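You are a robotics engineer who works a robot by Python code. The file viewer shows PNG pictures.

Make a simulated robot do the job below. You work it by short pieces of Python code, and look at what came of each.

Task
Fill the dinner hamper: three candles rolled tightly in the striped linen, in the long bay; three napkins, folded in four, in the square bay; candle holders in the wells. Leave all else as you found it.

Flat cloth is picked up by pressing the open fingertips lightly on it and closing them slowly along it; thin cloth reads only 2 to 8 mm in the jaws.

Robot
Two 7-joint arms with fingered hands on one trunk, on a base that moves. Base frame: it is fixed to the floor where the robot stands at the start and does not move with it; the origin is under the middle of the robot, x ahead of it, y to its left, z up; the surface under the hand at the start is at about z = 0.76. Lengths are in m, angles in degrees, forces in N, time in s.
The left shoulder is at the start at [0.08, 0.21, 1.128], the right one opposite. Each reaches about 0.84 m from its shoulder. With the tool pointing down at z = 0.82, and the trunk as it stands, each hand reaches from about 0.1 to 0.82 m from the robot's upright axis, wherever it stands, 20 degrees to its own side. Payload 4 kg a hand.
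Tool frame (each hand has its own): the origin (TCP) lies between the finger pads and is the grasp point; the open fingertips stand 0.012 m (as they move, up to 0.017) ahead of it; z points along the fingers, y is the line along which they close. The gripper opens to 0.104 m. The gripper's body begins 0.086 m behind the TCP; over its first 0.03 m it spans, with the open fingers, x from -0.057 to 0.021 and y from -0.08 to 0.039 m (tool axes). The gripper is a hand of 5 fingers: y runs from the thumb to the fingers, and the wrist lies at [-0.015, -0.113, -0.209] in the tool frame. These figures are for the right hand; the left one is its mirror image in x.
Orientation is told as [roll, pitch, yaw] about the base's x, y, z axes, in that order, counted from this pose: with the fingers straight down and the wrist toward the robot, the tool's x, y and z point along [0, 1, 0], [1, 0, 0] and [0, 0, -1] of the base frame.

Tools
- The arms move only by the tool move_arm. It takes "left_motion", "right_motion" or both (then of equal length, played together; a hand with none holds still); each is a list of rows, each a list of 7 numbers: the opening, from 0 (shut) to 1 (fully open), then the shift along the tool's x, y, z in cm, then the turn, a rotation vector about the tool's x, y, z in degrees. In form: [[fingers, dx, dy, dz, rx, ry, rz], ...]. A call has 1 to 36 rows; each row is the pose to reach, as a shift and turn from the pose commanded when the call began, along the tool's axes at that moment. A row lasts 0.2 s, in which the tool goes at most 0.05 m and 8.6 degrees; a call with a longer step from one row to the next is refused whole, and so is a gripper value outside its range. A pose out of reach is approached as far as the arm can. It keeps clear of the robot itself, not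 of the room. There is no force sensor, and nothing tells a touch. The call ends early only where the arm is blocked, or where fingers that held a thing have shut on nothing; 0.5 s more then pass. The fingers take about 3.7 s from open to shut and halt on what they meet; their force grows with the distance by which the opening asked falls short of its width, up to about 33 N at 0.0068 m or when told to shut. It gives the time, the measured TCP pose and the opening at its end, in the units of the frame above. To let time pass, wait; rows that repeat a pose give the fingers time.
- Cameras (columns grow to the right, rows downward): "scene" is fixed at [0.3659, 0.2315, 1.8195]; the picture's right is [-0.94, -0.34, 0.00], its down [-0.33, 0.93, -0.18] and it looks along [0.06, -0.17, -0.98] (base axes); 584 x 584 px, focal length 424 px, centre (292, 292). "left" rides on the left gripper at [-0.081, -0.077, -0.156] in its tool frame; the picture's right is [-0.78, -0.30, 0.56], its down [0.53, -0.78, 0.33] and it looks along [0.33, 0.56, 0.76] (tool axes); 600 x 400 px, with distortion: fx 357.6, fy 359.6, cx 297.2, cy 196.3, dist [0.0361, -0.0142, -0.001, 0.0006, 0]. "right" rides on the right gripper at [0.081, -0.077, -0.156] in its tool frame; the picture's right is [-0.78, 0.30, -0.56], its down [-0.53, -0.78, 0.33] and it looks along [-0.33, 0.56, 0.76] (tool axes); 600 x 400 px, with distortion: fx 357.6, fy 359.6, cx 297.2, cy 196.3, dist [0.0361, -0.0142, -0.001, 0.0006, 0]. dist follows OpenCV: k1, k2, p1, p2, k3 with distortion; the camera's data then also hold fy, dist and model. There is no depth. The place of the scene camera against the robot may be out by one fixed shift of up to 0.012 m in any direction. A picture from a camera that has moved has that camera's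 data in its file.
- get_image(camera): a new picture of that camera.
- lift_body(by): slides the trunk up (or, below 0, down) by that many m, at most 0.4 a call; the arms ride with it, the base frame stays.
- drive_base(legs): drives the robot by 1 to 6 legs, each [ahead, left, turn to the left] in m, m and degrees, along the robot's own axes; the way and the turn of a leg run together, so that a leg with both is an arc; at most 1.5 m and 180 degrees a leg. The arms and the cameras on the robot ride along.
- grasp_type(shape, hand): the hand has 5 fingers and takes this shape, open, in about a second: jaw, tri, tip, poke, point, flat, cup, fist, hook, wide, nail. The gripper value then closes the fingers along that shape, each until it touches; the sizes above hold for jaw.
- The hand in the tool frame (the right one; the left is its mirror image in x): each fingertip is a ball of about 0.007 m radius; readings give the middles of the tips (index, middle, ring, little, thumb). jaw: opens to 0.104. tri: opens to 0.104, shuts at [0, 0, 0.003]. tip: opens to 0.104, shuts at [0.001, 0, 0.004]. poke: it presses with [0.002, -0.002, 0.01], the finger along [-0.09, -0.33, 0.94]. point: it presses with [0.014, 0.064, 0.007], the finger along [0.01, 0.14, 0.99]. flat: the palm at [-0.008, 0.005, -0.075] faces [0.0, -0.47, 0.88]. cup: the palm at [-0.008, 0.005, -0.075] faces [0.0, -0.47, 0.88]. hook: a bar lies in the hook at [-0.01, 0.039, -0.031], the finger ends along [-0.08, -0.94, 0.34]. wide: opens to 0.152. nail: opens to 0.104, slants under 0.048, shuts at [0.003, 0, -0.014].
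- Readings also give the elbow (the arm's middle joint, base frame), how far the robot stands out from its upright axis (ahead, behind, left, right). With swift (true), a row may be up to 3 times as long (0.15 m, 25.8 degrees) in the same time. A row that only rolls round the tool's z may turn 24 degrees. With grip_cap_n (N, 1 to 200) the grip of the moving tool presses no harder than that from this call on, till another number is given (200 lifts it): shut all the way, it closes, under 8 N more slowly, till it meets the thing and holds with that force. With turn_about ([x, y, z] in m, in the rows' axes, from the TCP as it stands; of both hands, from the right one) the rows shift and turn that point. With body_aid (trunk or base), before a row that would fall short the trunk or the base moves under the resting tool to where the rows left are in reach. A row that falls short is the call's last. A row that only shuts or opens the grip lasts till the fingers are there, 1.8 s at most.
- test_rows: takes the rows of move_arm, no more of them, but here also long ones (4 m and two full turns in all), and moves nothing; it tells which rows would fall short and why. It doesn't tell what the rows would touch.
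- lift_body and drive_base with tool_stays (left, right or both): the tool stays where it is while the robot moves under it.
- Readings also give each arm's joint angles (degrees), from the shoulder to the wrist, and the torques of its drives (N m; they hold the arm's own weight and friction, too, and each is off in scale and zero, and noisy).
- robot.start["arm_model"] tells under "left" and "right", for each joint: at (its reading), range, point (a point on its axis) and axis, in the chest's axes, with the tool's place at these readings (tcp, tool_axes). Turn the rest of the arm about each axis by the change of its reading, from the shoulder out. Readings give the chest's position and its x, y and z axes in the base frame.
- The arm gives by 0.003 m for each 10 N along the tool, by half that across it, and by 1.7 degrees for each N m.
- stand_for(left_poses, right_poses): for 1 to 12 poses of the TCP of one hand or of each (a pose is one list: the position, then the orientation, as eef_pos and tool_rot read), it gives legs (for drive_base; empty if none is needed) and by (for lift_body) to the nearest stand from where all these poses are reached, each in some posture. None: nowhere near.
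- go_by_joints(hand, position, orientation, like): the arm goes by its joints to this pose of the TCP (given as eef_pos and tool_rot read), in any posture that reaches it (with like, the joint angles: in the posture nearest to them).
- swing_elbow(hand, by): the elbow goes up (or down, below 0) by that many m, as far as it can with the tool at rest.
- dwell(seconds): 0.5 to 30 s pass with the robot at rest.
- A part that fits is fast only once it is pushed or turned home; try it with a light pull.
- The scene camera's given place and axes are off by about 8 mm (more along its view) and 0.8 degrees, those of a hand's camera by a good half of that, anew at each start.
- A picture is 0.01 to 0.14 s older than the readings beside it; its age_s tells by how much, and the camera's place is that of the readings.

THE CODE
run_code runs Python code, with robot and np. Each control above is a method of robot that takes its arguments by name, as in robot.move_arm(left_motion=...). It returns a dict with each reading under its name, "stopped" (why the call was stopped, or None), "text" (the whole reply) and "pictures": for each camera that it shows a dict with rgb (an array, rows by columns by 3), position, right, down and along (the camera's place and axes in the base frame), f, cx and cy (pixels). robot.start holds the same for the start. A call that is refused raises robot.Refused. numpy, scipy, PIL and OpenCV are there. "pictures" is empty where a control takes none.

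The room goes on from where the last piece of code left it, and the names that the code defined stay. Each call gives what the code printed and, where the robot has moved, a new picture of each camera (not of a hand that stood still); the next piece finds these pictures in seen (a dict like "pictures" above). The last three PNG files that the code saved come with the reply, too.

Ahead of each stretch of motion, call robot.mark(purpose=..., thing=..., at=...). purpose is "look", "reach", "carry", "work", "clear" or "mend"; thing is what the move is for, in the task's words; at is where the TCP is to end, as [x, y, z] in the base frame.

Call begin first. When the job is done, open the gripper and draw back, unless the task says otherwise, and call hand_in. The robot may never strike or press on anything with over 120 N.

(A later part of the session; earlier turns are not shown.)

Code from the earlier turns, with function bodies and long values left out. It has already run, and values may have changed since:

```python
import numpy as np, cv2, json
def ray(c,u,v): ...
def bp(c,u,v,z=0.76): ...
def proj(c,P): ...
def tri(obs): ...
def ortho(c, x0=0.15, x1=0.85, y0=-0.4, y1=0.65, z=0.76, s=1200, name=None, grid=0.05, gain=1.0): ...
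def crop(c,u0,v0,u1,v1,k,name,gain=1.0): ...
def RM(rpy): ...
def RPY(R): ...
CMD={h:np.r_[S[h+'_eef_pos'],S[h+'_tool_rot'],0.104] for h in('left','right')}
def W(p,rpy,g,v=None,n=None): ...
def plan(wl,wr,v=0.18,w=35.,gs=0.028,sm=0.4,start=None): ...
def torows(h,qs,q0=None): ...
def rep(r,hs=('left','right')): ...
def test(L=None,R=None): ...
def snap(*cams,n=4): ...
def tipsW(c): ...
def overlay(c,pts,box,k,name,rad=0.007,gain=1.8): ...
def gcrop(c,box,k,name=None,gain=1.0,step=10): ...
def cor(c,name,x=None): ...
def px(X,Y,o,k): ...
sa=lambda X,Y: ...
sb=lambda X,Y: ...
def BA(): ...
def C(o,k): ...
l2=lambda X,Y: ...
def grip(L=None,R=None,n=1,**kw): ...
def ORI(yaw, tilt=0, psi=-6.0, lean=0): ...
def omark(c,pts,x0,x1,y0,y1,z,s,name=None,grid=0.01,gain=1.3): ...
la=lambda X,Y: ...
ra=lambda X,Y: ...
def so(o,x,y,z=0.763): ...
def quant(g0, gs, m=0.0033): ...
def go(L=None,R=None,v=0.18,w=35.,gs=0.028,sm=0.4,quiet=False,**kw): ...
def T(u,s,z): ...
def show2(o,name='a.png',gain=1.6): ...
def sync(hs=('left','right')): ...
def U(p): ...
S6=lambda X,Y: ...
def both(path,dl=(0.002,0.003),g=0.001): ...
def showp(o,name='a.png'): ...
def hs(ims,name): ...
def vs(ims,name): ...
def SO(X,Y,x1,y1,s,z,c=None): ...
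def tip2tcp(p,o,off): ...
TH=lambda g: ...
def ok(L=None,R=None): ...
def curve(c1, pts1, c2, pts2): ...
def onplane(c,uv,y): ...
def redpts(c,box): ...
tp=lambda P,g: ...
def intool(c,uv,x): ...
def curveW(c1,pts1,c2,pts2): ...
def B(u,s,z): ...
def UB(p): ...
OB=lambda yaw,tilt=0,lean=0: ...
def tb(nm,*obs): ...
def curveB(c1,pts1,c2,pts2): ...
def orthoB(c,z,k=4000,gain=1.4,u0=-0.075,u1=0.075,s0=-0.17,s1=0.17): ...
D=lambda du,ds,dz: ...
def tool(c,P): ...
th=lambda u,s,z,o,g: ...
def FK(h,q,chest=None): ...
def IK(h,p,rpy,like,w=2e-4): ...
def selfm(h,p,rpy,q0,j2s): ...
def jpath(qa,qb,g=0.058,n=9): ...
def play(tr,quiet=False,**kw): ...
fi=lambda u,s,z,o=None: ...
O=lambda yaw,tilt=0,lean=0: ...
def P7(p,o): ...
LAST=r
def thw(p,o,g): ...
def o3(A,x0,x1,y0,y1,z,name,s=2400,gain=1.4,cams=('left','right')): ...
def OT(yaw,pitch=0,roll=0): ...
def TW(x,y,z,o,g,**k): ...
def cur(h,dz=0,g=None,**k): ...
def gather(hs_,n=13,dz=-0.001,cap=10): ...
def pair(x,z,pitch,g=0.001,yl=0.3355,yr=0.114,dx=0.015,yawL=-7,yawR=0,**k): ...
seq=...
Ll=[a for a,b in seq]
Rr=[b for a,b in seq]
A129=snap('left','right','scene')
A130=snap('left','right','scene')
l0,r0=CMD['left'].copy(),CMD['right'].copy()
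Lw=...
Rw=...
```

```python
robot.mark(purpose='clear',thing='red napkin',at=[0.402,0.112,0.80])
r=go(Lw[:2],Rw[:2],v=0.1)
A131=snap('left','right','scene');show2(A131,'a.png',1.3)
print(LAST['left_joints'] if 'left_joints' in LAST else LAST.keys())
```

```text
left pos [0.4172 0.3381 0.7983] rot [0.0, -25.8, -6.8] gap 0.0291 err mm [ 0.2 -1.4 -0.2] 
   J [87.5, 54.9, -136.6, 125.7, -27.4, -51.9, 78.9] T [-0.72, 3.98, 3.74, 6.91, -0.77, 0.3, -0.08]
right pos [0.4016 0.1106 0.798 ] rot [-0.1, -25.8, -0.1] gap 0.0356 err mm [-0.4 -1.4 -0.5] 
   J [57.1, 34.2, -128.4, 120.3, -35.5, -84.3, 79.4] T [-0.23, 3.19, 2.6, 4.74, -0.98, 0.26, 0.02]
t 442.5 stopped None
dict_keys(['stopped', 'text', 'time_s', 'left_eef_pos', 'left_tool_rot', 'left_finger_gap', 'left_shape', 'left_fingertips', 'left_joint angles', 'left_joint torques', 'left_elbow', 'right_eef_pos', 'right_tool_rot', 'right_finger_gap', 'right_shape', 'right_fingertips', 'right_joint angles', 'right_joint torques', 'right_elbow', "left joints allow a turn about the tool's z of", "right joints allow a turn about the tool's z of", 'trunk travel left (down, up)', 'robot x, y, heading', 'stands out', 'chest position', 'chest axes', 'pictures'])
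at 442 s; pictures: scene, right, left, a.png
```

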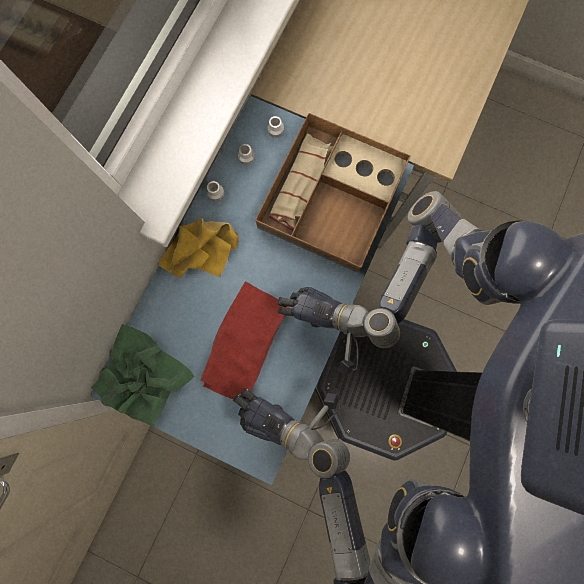

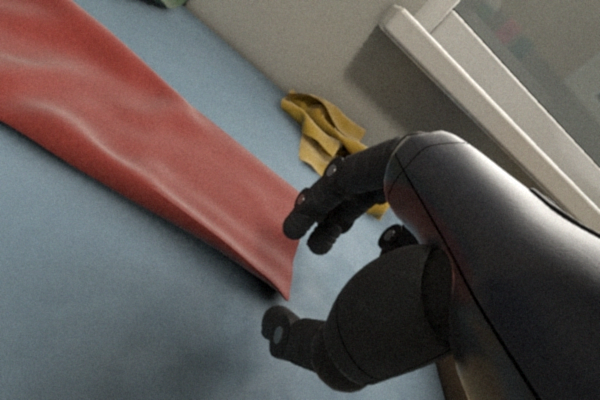

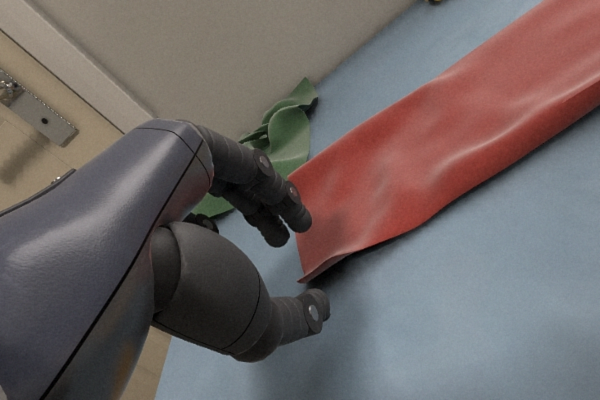

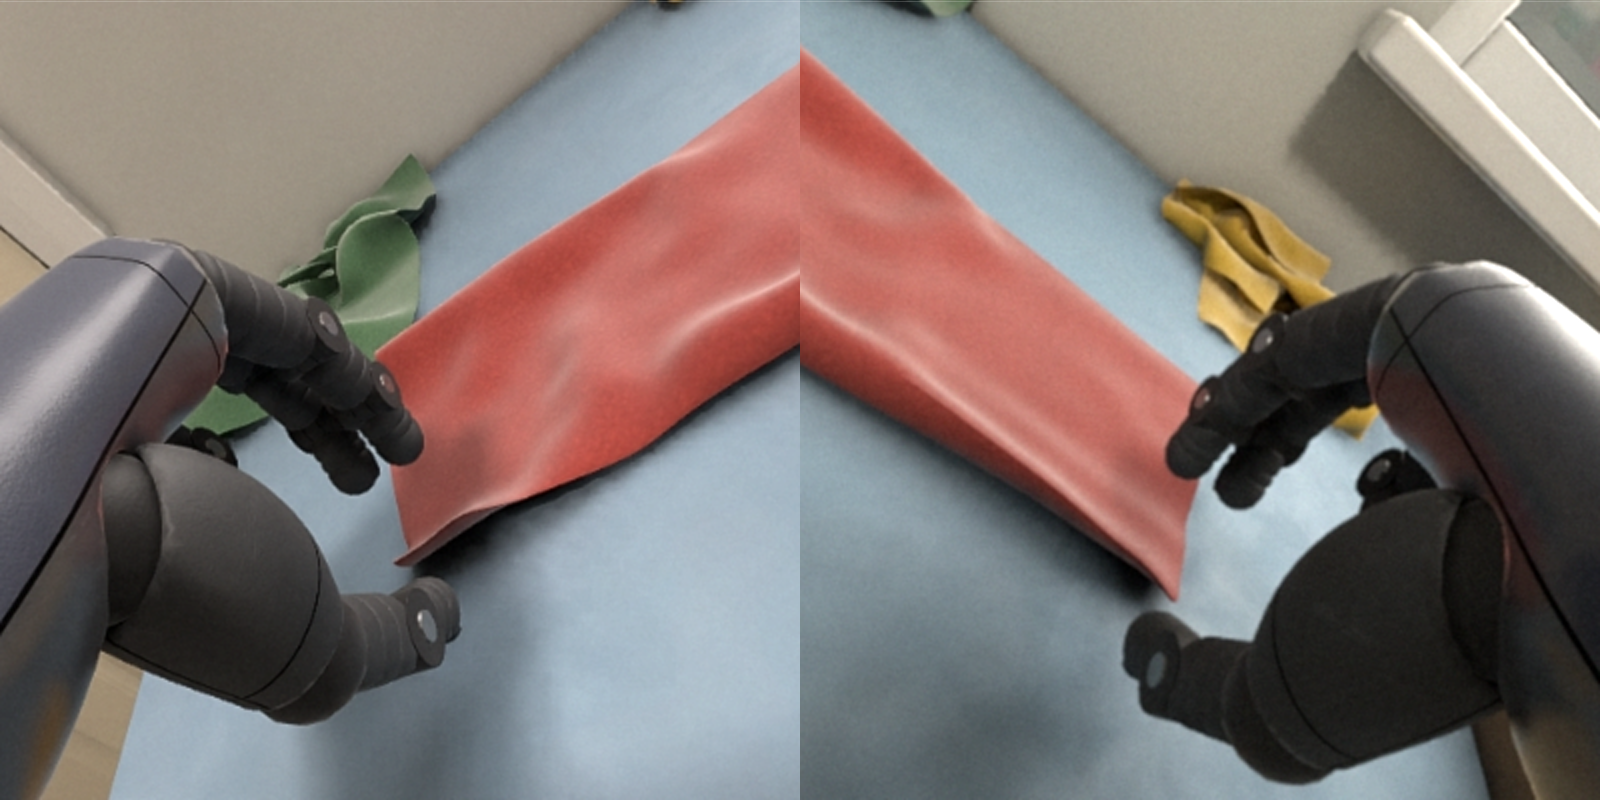

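```python
ortho(A131['scene'],0.38,0.62,0.02,0.40,0.768,3000,'s.png',grid=0.02,gain=1.5)
cl=lambda X,Y:(100+X/2,Y/2)
cr=lambda X,Y:(100+(X-800)/2,Y/2)
for z in (0.768,0.774,0.78):
    print(z,'L near',bp(A131['left'],*cl(398,563),z),'L far',bp(A131['left'],*cl(376,353),z),'R near',bp(A131['right'],*cr(1175,600),z))
```

```text
0.768 L near [0.4429 0.3592 0.768 ] L far [0.5836 0.3511 0.768 ] R near [0.4059 0.0936 0.768 ]
0.774 L near [0.4354 0.3554 0.774 ] L far [0.5699 0.3477 0.774 ] R near [0.3996 0.098  0.774 ]
0.78 L near [0.4279 0.3517 0.78  ] L far [0.5562 0.3443 0.78  ] R near [0.3934 0.1023 0.78  ]
at 442 s; pictures: s.png
```

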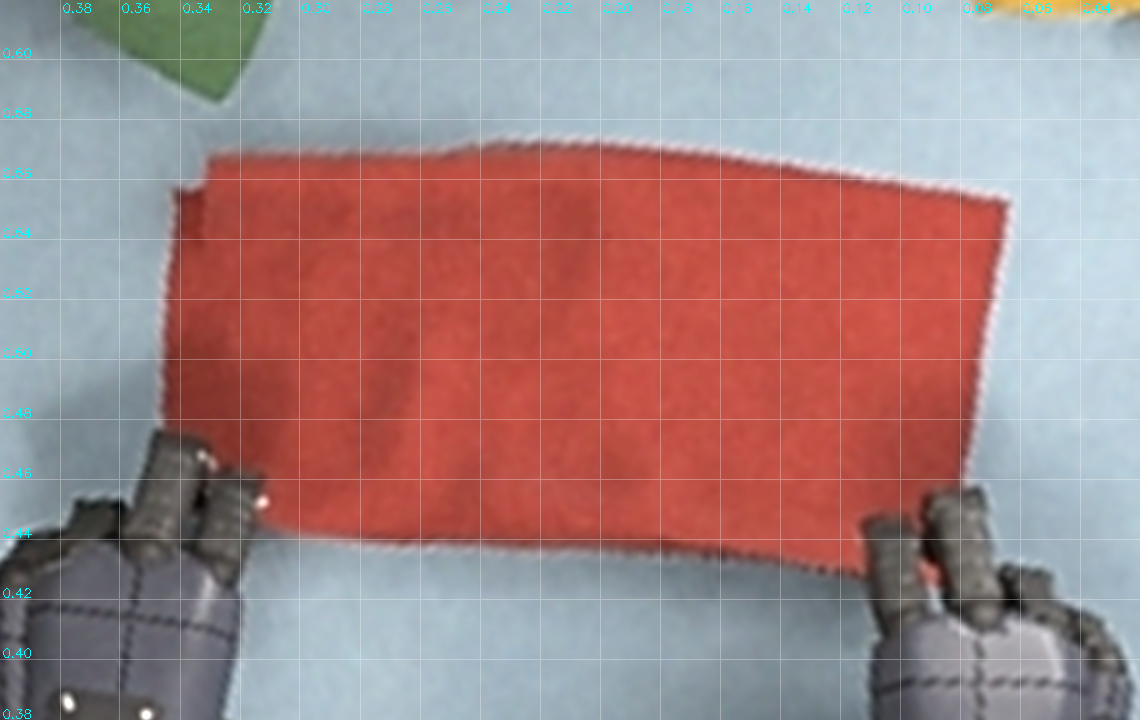

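```python
def camat(h,p,o):
    R=RM(o);sg=-1 if h=='left' else 1
    c=dict(A131[h]);R0_=RM(A131[h]['tcp'][3:6]);p0=A131[h]['tcp'][:3]
    T=R@R0_.T
    c['position']=np.array(p)+T@(np.array(A131[h]['position'])-p0)
    for k in('right','down','along'): c[k]=T@np.array(A131[h][k])
    return c
for p,o in [((0.47,0.44,0.86),OT(-45,-30)),((0.47,0.44,0.86),OT(-30,-32)),((0.47,0.42,0.86),OT(-60,-32))]:
    c=camat('left',p,o)
    print(np.round(c['position'],3),[np.round(proj(c,np.array(q))) for q in [(0.49,0.218,0.91),(0.49,0.218,0.77),(0.42,0.218,0.8),(0.56,0.218,0.8),(0.62,0.476,0.765),(0.578,0.337,0.765)]])
Lw=[W((0.43,0.385,0.845),OT(-22,-28),0.03),W((0.47,0.43,0.86),OT(-45,-31),0.03),W((0.47,0.43,0.86),OT(-45,-31),0.03)]
Rw=[W((0.44,0.15,0.835),OT(35,-14),0.05),W((0.488,0.218,0.815),OT(80,-2),0.07),W((0.488,0.218,0.795),OT(85,-1.5),0.07)]
print(ok(Lw,Rw))
```

```text
[0.311 0.485 0.956] [array([411., -24.]), array([491., 120.]), array([574.,  66.]), array([410., 112.]), array([256., 334.]), array([359., 222.])]
[0.302 0.444 0.951] [array([489., -67.]), array([572., 112.]), array([691.,  60.]), array([477.,  92.]), array([281., 301.]), array([398., 209.])]
[0.326 0.508 0.951] [array([348.,  37.]), array([430., 159.]), array([492., 105.]), array([358., 158.]), array([224., 407.]), array([324., 266.])]
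OK
at 442 s; pictures: scene
```

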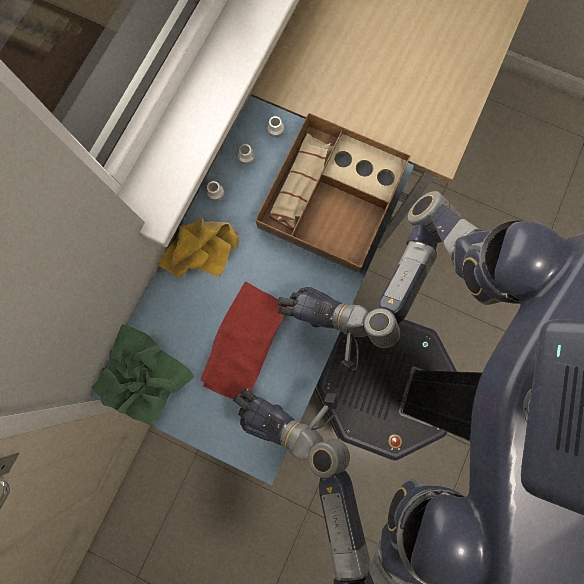

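```python
robot.mark(purpose='reach',thing='red napkin (middle, second fold)',at=[0.488,0.218,0.7735])
Lw=[W((0.43,0.385,0.845),OT(-22,-29),0.03),W((0.465,0.425,0.86),OT(-43,-34),0.03),W((0.47,0.43,0.86),OT(-45,-34),0.03)]
r=go(Lw,Rw,w=40)
print(r['right_fingertips'],r['left_elbow'],r['right_elbow'])
A132=snap('left','right','scene');show2(A132,'a.png',1.3)
```

```text
left pos [0.4703 0.4287 0.8599] rot [-0.3, -34.1, -44.6] gap 0.0291 err mm [ 0.3 -1.3 -0.1] 
   J [90.4, 77.9, -113.5, 99.2, -18.6, 28.6, 81.6] T [-0.26, 8.16, 5.86, 4.29, 0.6, 0.2, -0.04]
right pos [0.4873 0.2169 0.7943] rot [0.2, -1.5, 85.2] gap 0.0681 err mm [-0.7 -1.1 -0.7] 
   J [20.9, 76.7, -99.1, 75.6, 103.6, -45.7, -40.4] T [-0.75, 9.42, 5.87, 0.8, 0.24, 0.56, 0.04]
t 445.8 stopped None
[[0.0088, 0.0417, 0.004], [-0.0093, 0.0412, 0.0035], [-0.0255, -0.0062, -0.0548], [-0.0361, -0.0092, -0.0624], [-0.0002, -0.0429, 0.0036]] [0.06, 0.676, 1.071] [0.346, -0.161, 1.06]
at 446 s; pictures: scene, right, left, a.png
```

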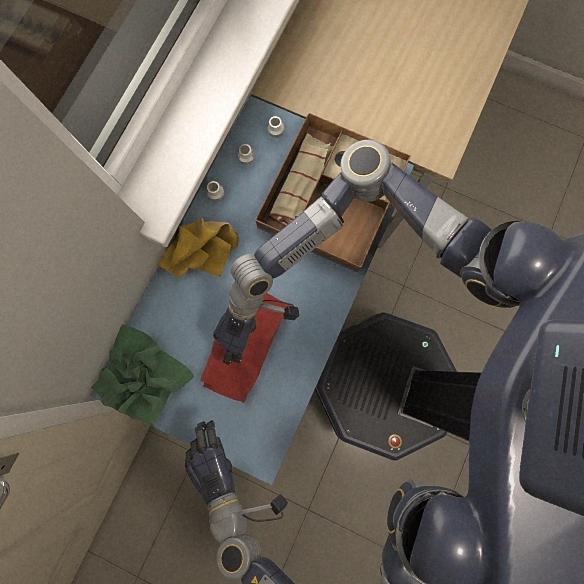

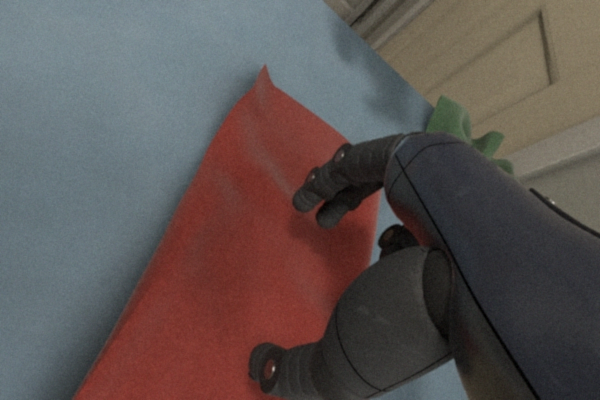

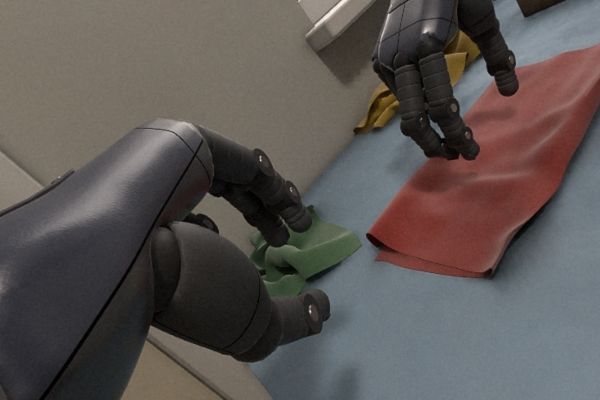

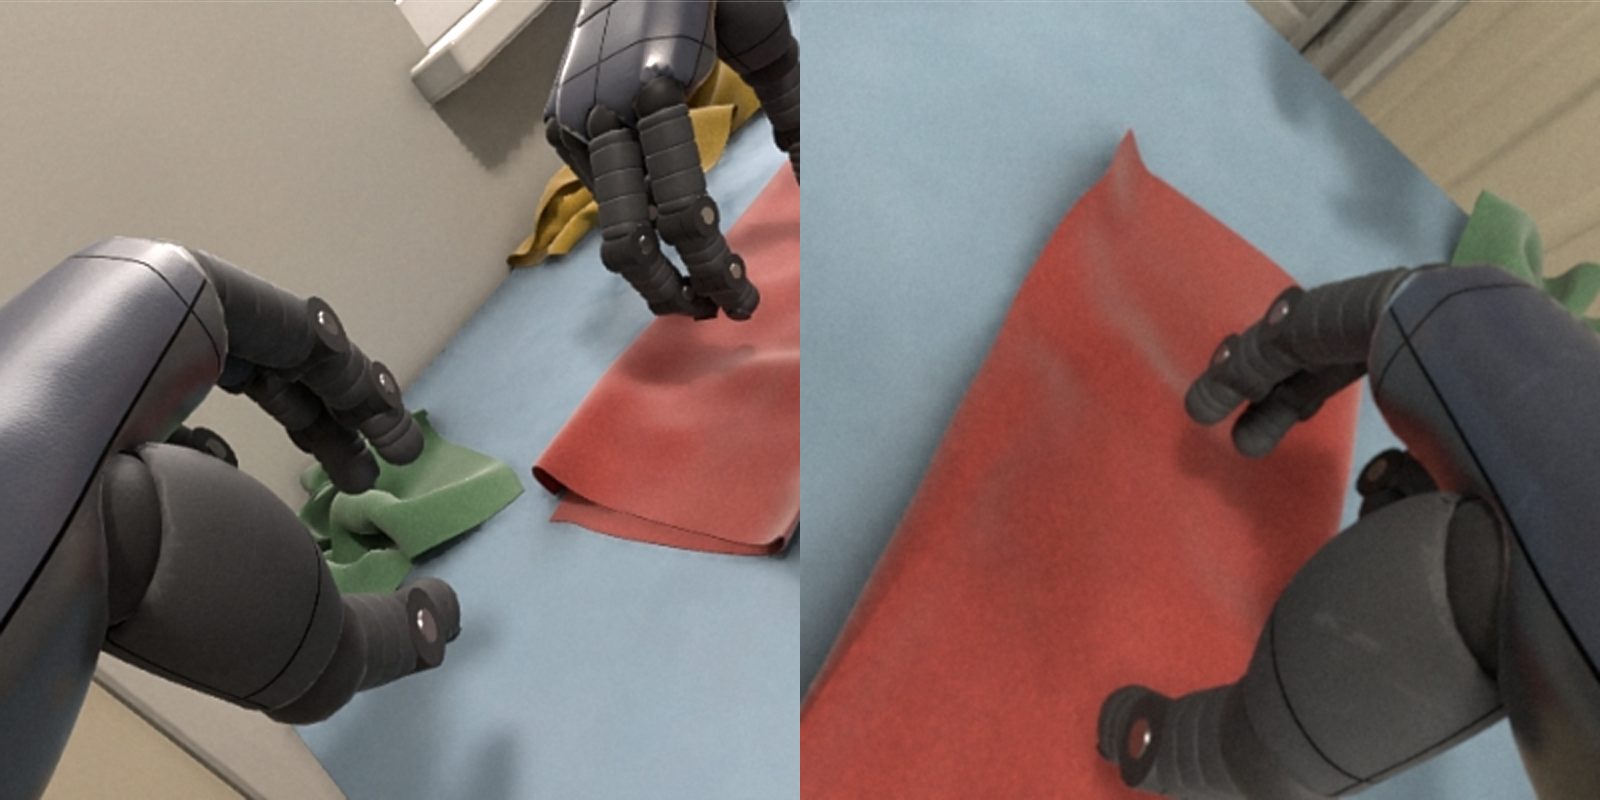

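```python
gcrop(A132['left'],(340,120,600,300),5,'c.png',1.6,20)
for nm,u,v in [('curl top',366,235),('curl end',379,247),('bottom corner',375,261),('fold corner',492,277)]:
    print(nm,[np.round(bp(A132['left'],u,v,z),4) for z in(0.763,0.77,0.777)])
```

```text
curl top [array([0.5789, 0.3272, 0.763 ]), array([0.5685, 0.333 , 0.77  ]), array([0.558 , 0.3388, 0.777 ])]
curl end [array([0.5512, 0.3401, 0.763 ]), array([0.5419, 0.3454, 0.77  ]), array([0.5325, 0.3507, 0.777 ])]
bottom corner [array([0.5449, 0.3556, 0.763 ]), array([0.5358, 0.3603, 0.77  ]), array([0.5266, 0.365 , 0.777 ])]
fold corner [array([0.4415, 0.3539, 0.763 ]), array([0.4363, 0.3587, 0.77  ]), array([0.4312, 0.3635, 0.777 ])]
at 446 s; pictures: c.png
```

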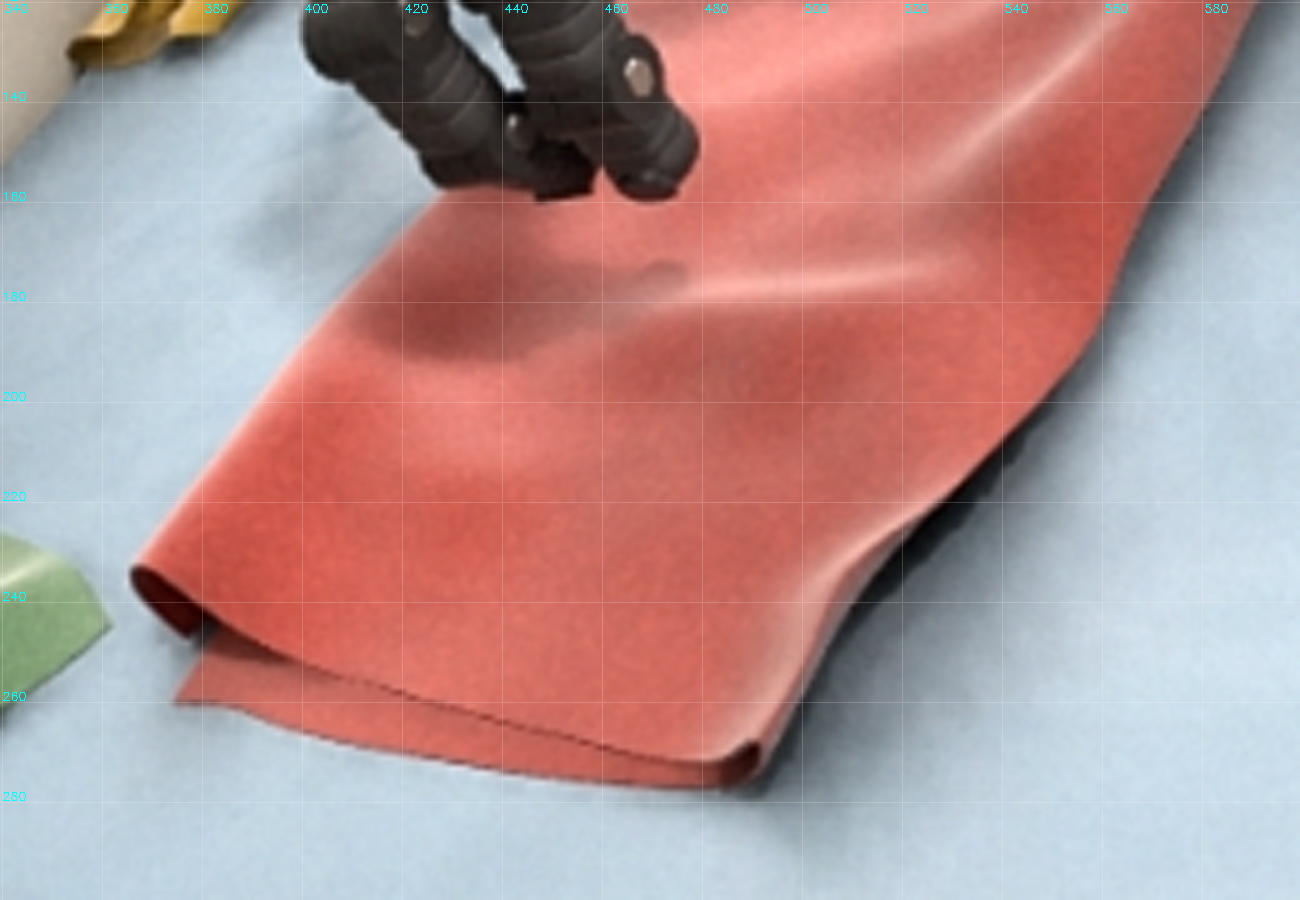

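```python
robot.mark(purpose='work',thing='red napkin (gather the middle)',at=[0.488,0.218,0.7735])
r=go(None,[W((0.488,0.219,0.7738),OT(85,-1.5),0.07,v=0.05)])
r=gather(['right'],n=16)
print(r['right_fingertips'])
A133=snap('left','right');show2(A133,'a.png',1.3);gcrop(A133['left'],(340,20,600,300),4,'c.png',1.6,20)
```

```text
right pos [0.4882 0.2184 0.7734] rot [0.1, -1.5, 85.2] gap 0.0681 err mm [ 0.2 -0.6 -0.4] 
   J [20.1, 74.0, -99.7, 73.5, 102.4, -44.5, -42.1] T [-0.64, 9.88, 5.95, 1.35, 0.23, 0.57, -0.03]
t 447.1 stopped None
right pos [0.4883 0.2184 0.7737] rot [0.1, -1.5, 85.1] gap 0.0 err mm [ 0.3 -0.6  0.9] 
   J [20.2, 74.0, -99.6, 73.5, 102.3, -44.5, -42.0] T [-0.61, 9.01, 4.58, 1.08, 0.19, 0.28, -0.03]
t 454.2 stopped None
[[0.0101, 0.0015, 0.0036], [-0.0076, 0.0001, 0.0043], [-0.024, -0.0072, -0.0606], [-0.0361, -0.0082, -0.065], [0.0013, -0.0036, 0.0039]]
at 454 s; pictures: scene, right, a.png, c.png
```

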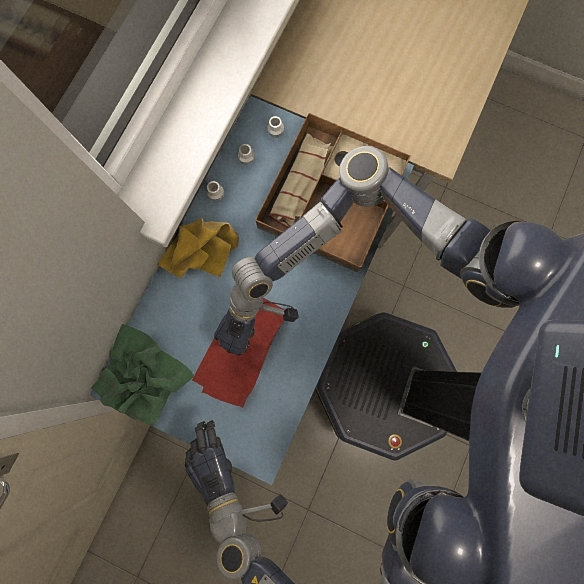

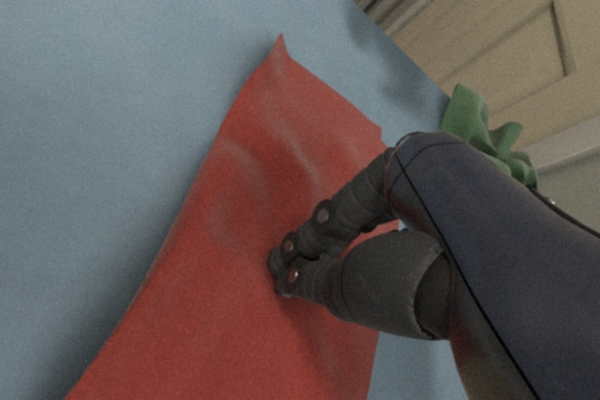

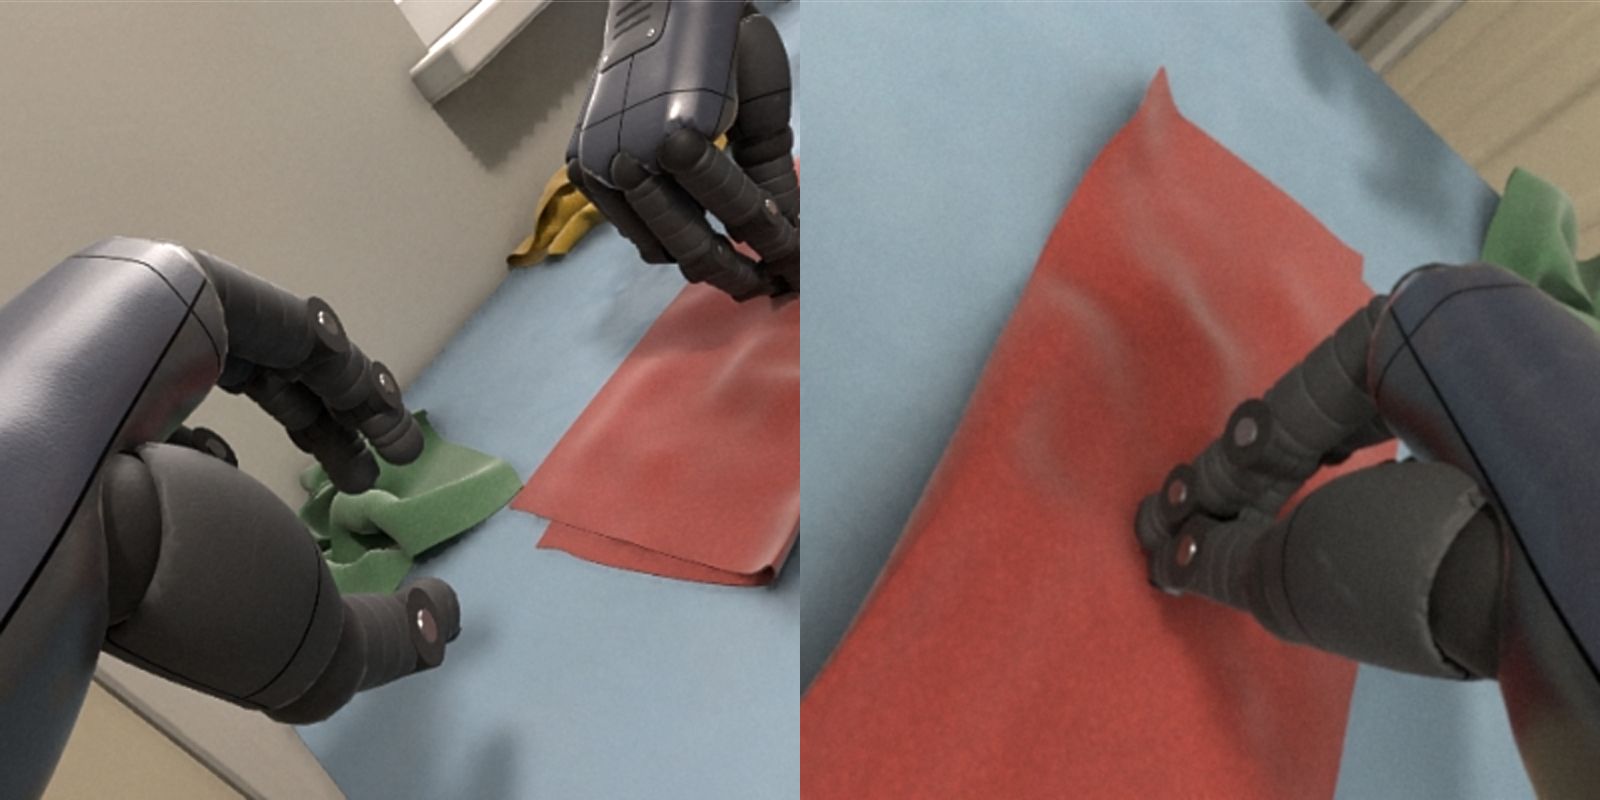

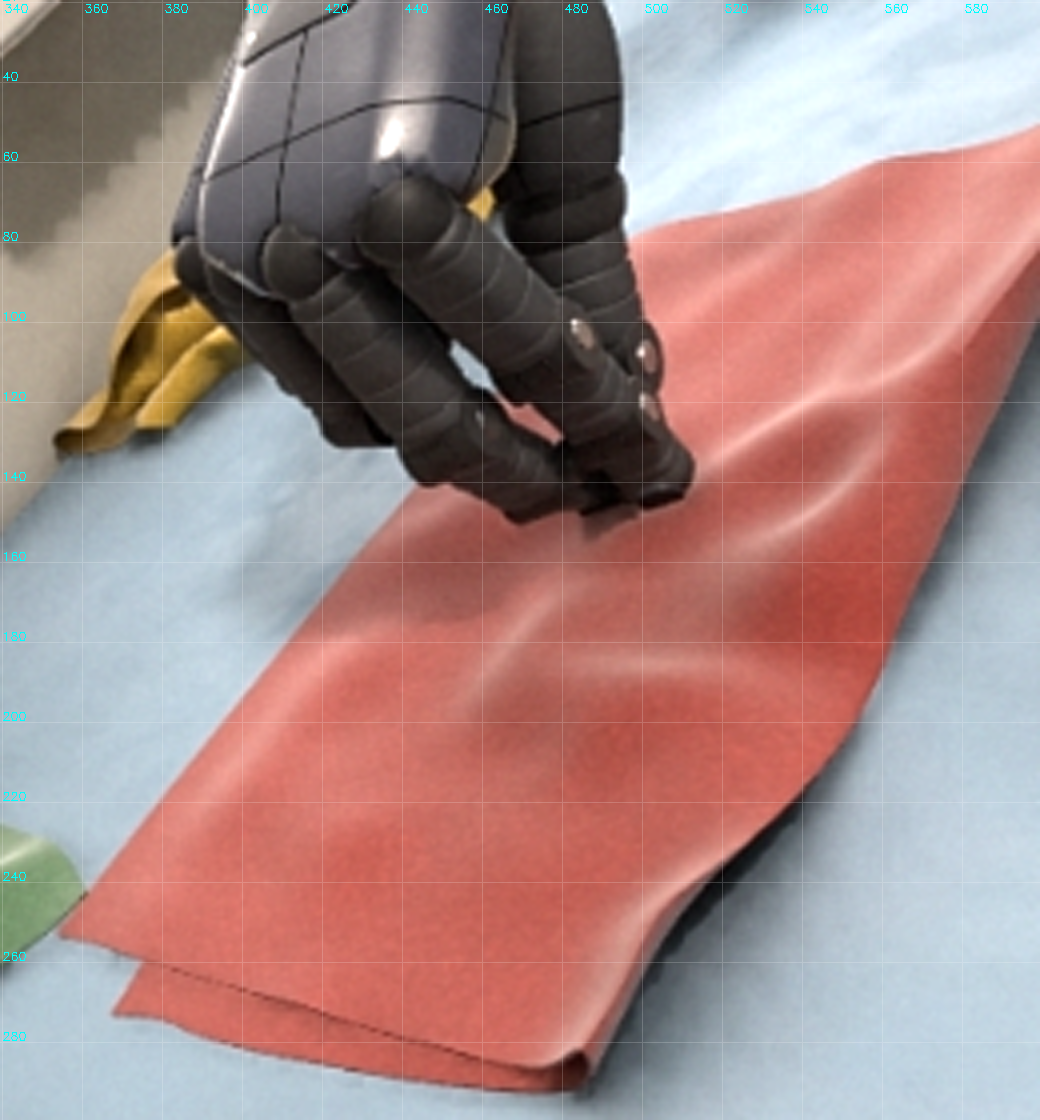

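```python
S=snap('scene')['scene'];ortho(S,0.38,0.62,0.02,0.40,0.768,3000,'s.png',grid=0.02,gain=1.5)
for nm,u,v in [('top corner',354,253),('bottom corner',368,273),('fold corner',485,291)]:
    print(nm,[np.round(bp(A133['left'],u,v,z),4) for z in(0.763,0.766,0.77)])
```

```text
top corner [array([0.5776, 0.3504, 0.763 ]), array([0.5731, 0.3525, 0.766 ]), array([0.5672, 0.3553, 0.77  ])]
bottom corner [array([0.5435, 0.3688, 0.763 ]), array([0.5396, 0.3706, 0.766 ]), array([0.5343, 0.373 , 0.77  ])]
fold corner [array([0.4413, 0.3648, 0.763 ]), array([0.4391, 0.3667, 0.766 ]), array([0.4361, 0.3691, 0.77  ])]
at 454 s; pictures: s.png
```

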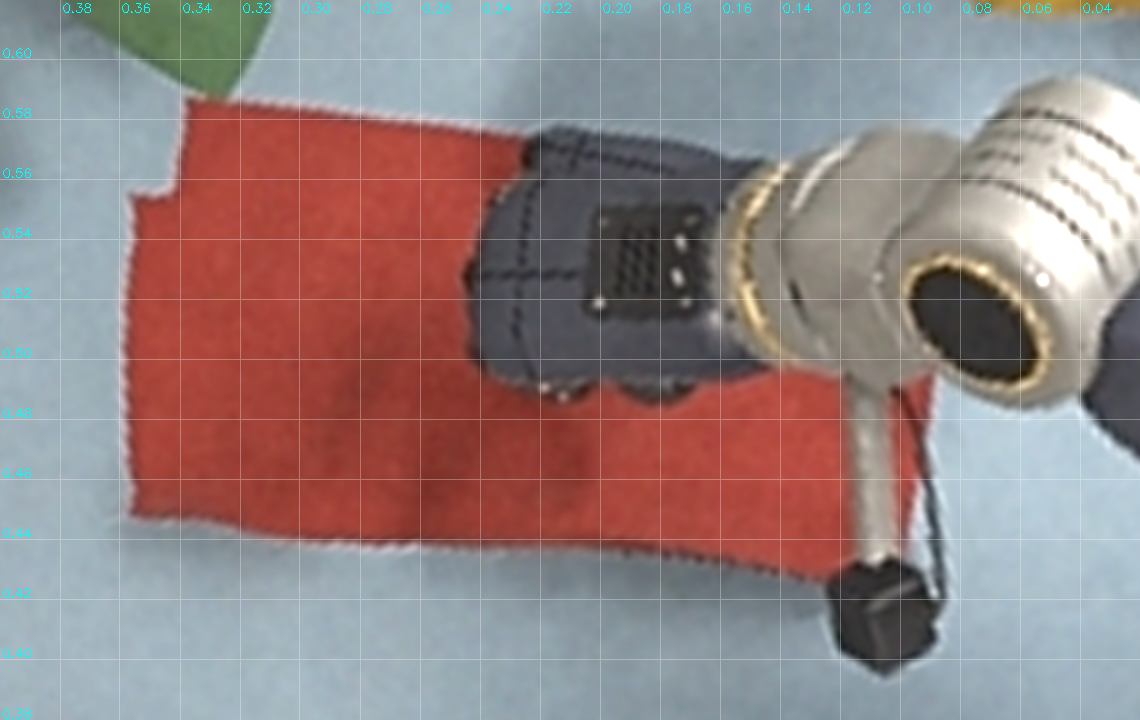

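```python
robot.mark(purpose='mend',thing='red napkin (gather the middle again)',at=[0.489,0.231,0.7705])
o=OT(85,0)
r=go(None,[W((0.488,0.221,0.787),o,0.004,v=0.06),W((0.489,0.231,0.787),o,0.06),W((0.489,0.231,0.7708),o,0.06,v=0.04)],gs=0.035,sm=0.2)
print(r['right_fingertips'])
r=go(None,[W((0.489,0.231,0.7703),o,0.03,n=7)],sm=0.0001,grip_cap_n=10)
A134=snap('left','right');show2(A134,'a.png',1.3);gcrop(A134['left'],(340,20,600,300),4,'c.png',1.6,20)
```

```text
right pos [0.4888 0.2309 0.7728] rot [0.1, -0.2, 85.0] gap 0.0611 err mm [-0.2 -0.1  2. ] 
   J [16.9, 74.7, -100.0, 71.6, 101.8, -44.5, -39.8] T [-0.71, 8.7, 3.89, 0.29, -0.03, 0.27, -0.08]
t 457.1 stopped None
[[0.0096, 0.0368, 0.0047], [-0.0081, 0.0364, 0.0046], [-0.0253, -0.0073, -0.0556], [-0.0362, -0.0088, -0.0607], [-0.0002, -0.038, 0.0033]]
right pos [0.4891 0.2312 0.7717] rot [0.2, -0.2, 85.1] gap 0.0255 err mm [0.1 0.2 1.4] 
   J [16.9, 74.6, -99.9, 71.5, 101.8, -44.5, -40.0] T [-0.49, 8.72, 4.38, 0.57, 0.05, 0.21, -0.11]
t 460.4 stopped None
at 461 s; pictures: scene, right, a.png, c.png
```

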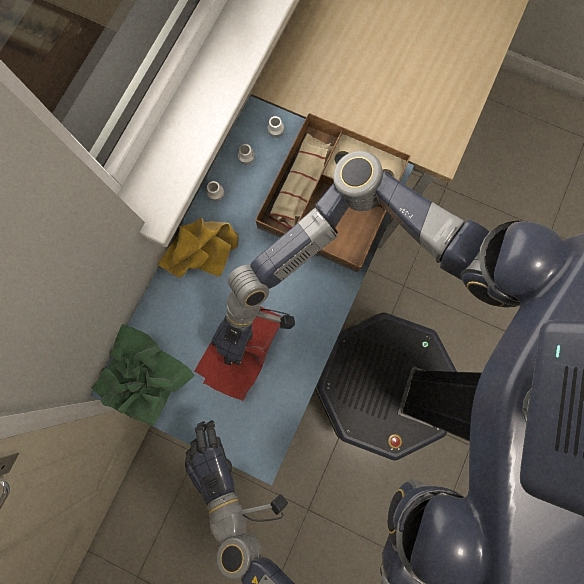

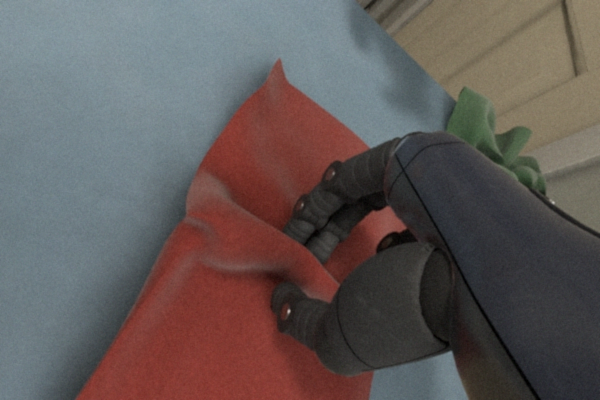

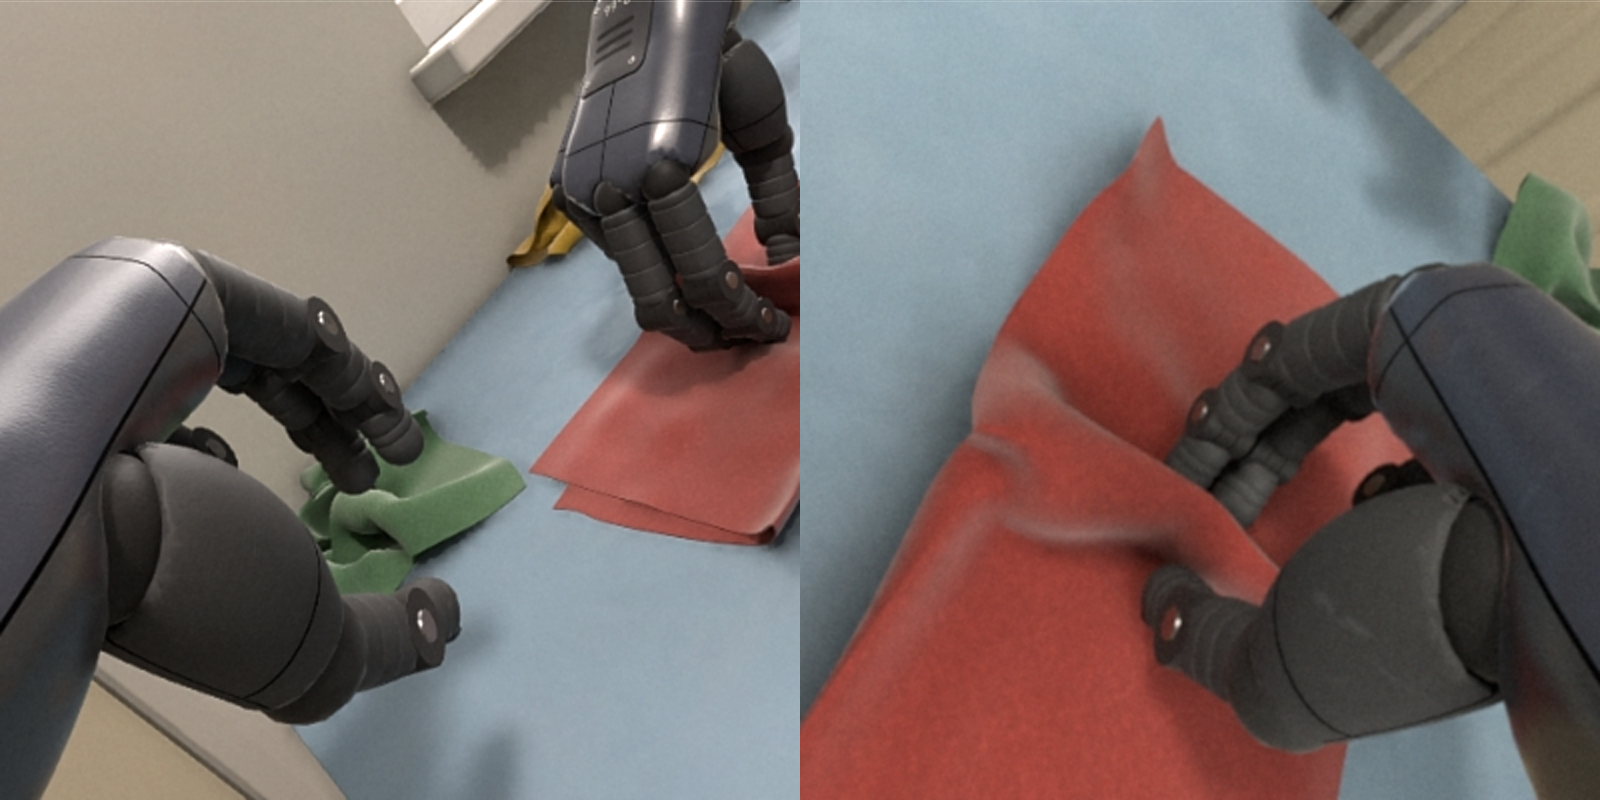

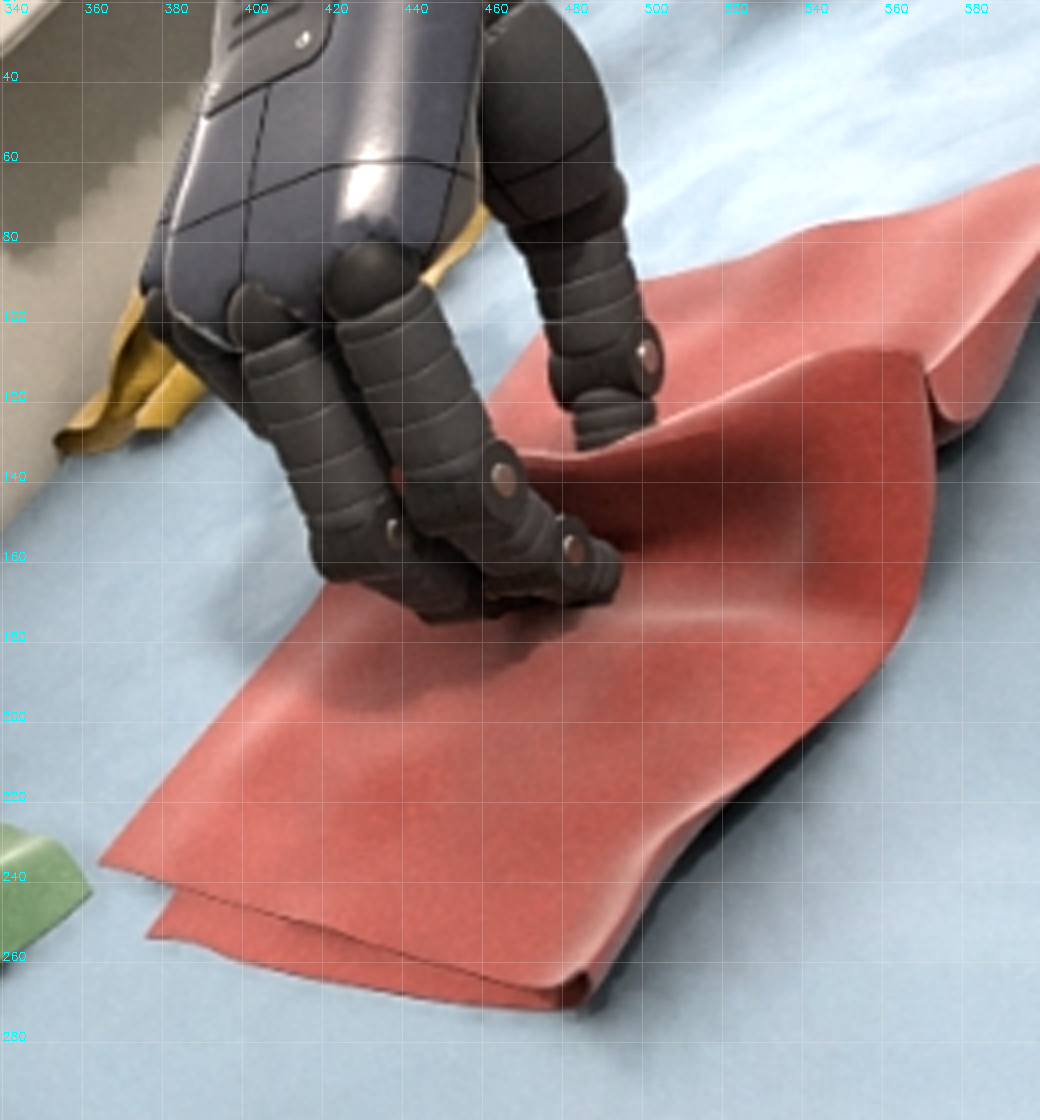

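```python
robot.mark(purpose='work',thing='red napkin (second fold)',at=[0.489,0.231,0.82])
r=go(None,[W((0.489,0.231,0.7712),o,0.001,n=7)],sm=0.0001,grip_cap_n=10)
print(r['right_fingertips'])
if r['right_finger_gap']>0.002:
    r=go(None,[W((0.489,0.231,0.82),o,0.001,v=0.07)])
A135=snap('left','right');show2(A135,'a.png',1.3);gcrop(A135['left'],(340,0,600,280),4,'c.png',1.6,20)
```

```text
right pos [0.4888 0.2307 0.7719] rot [0.2, -0.1, 85.0] gap 0.0114 err mm [-0.2 -0.3  0.7] 
   J [16.9, 74.6, -100.0, 71.5, 101.8, -44.6, -39.9] T [-0.89, 9.21, 4.19, 0.72, -0.06, 0.3, -0.08]
t 462.7 stopped None
[[0.0075, 0.0103, 0.0033], [-0.0091, 0.0096, 0.0032], [-0.0245, -0.0045, -0.0645], [-0.0372, -0.006, -0.0699], [0.0006, -0.0046, 0.0003]]
right pos [0.4895 0.2299 0.8198] rot [0.2, 0.0, 85.1] gap 0.0086 err mm [ 0.5 -1.1 -0.2] 
   J [18.0, 80.6, -97.8, 75.4, 103.9, -48.1, -36.0] T [-0.63, 10.18, 6.18, 0.72, 0.31, 0.54, -0.02]
t 464.3 stopped None
at 464 s; pictures: scene, right, a.png, c.png
```

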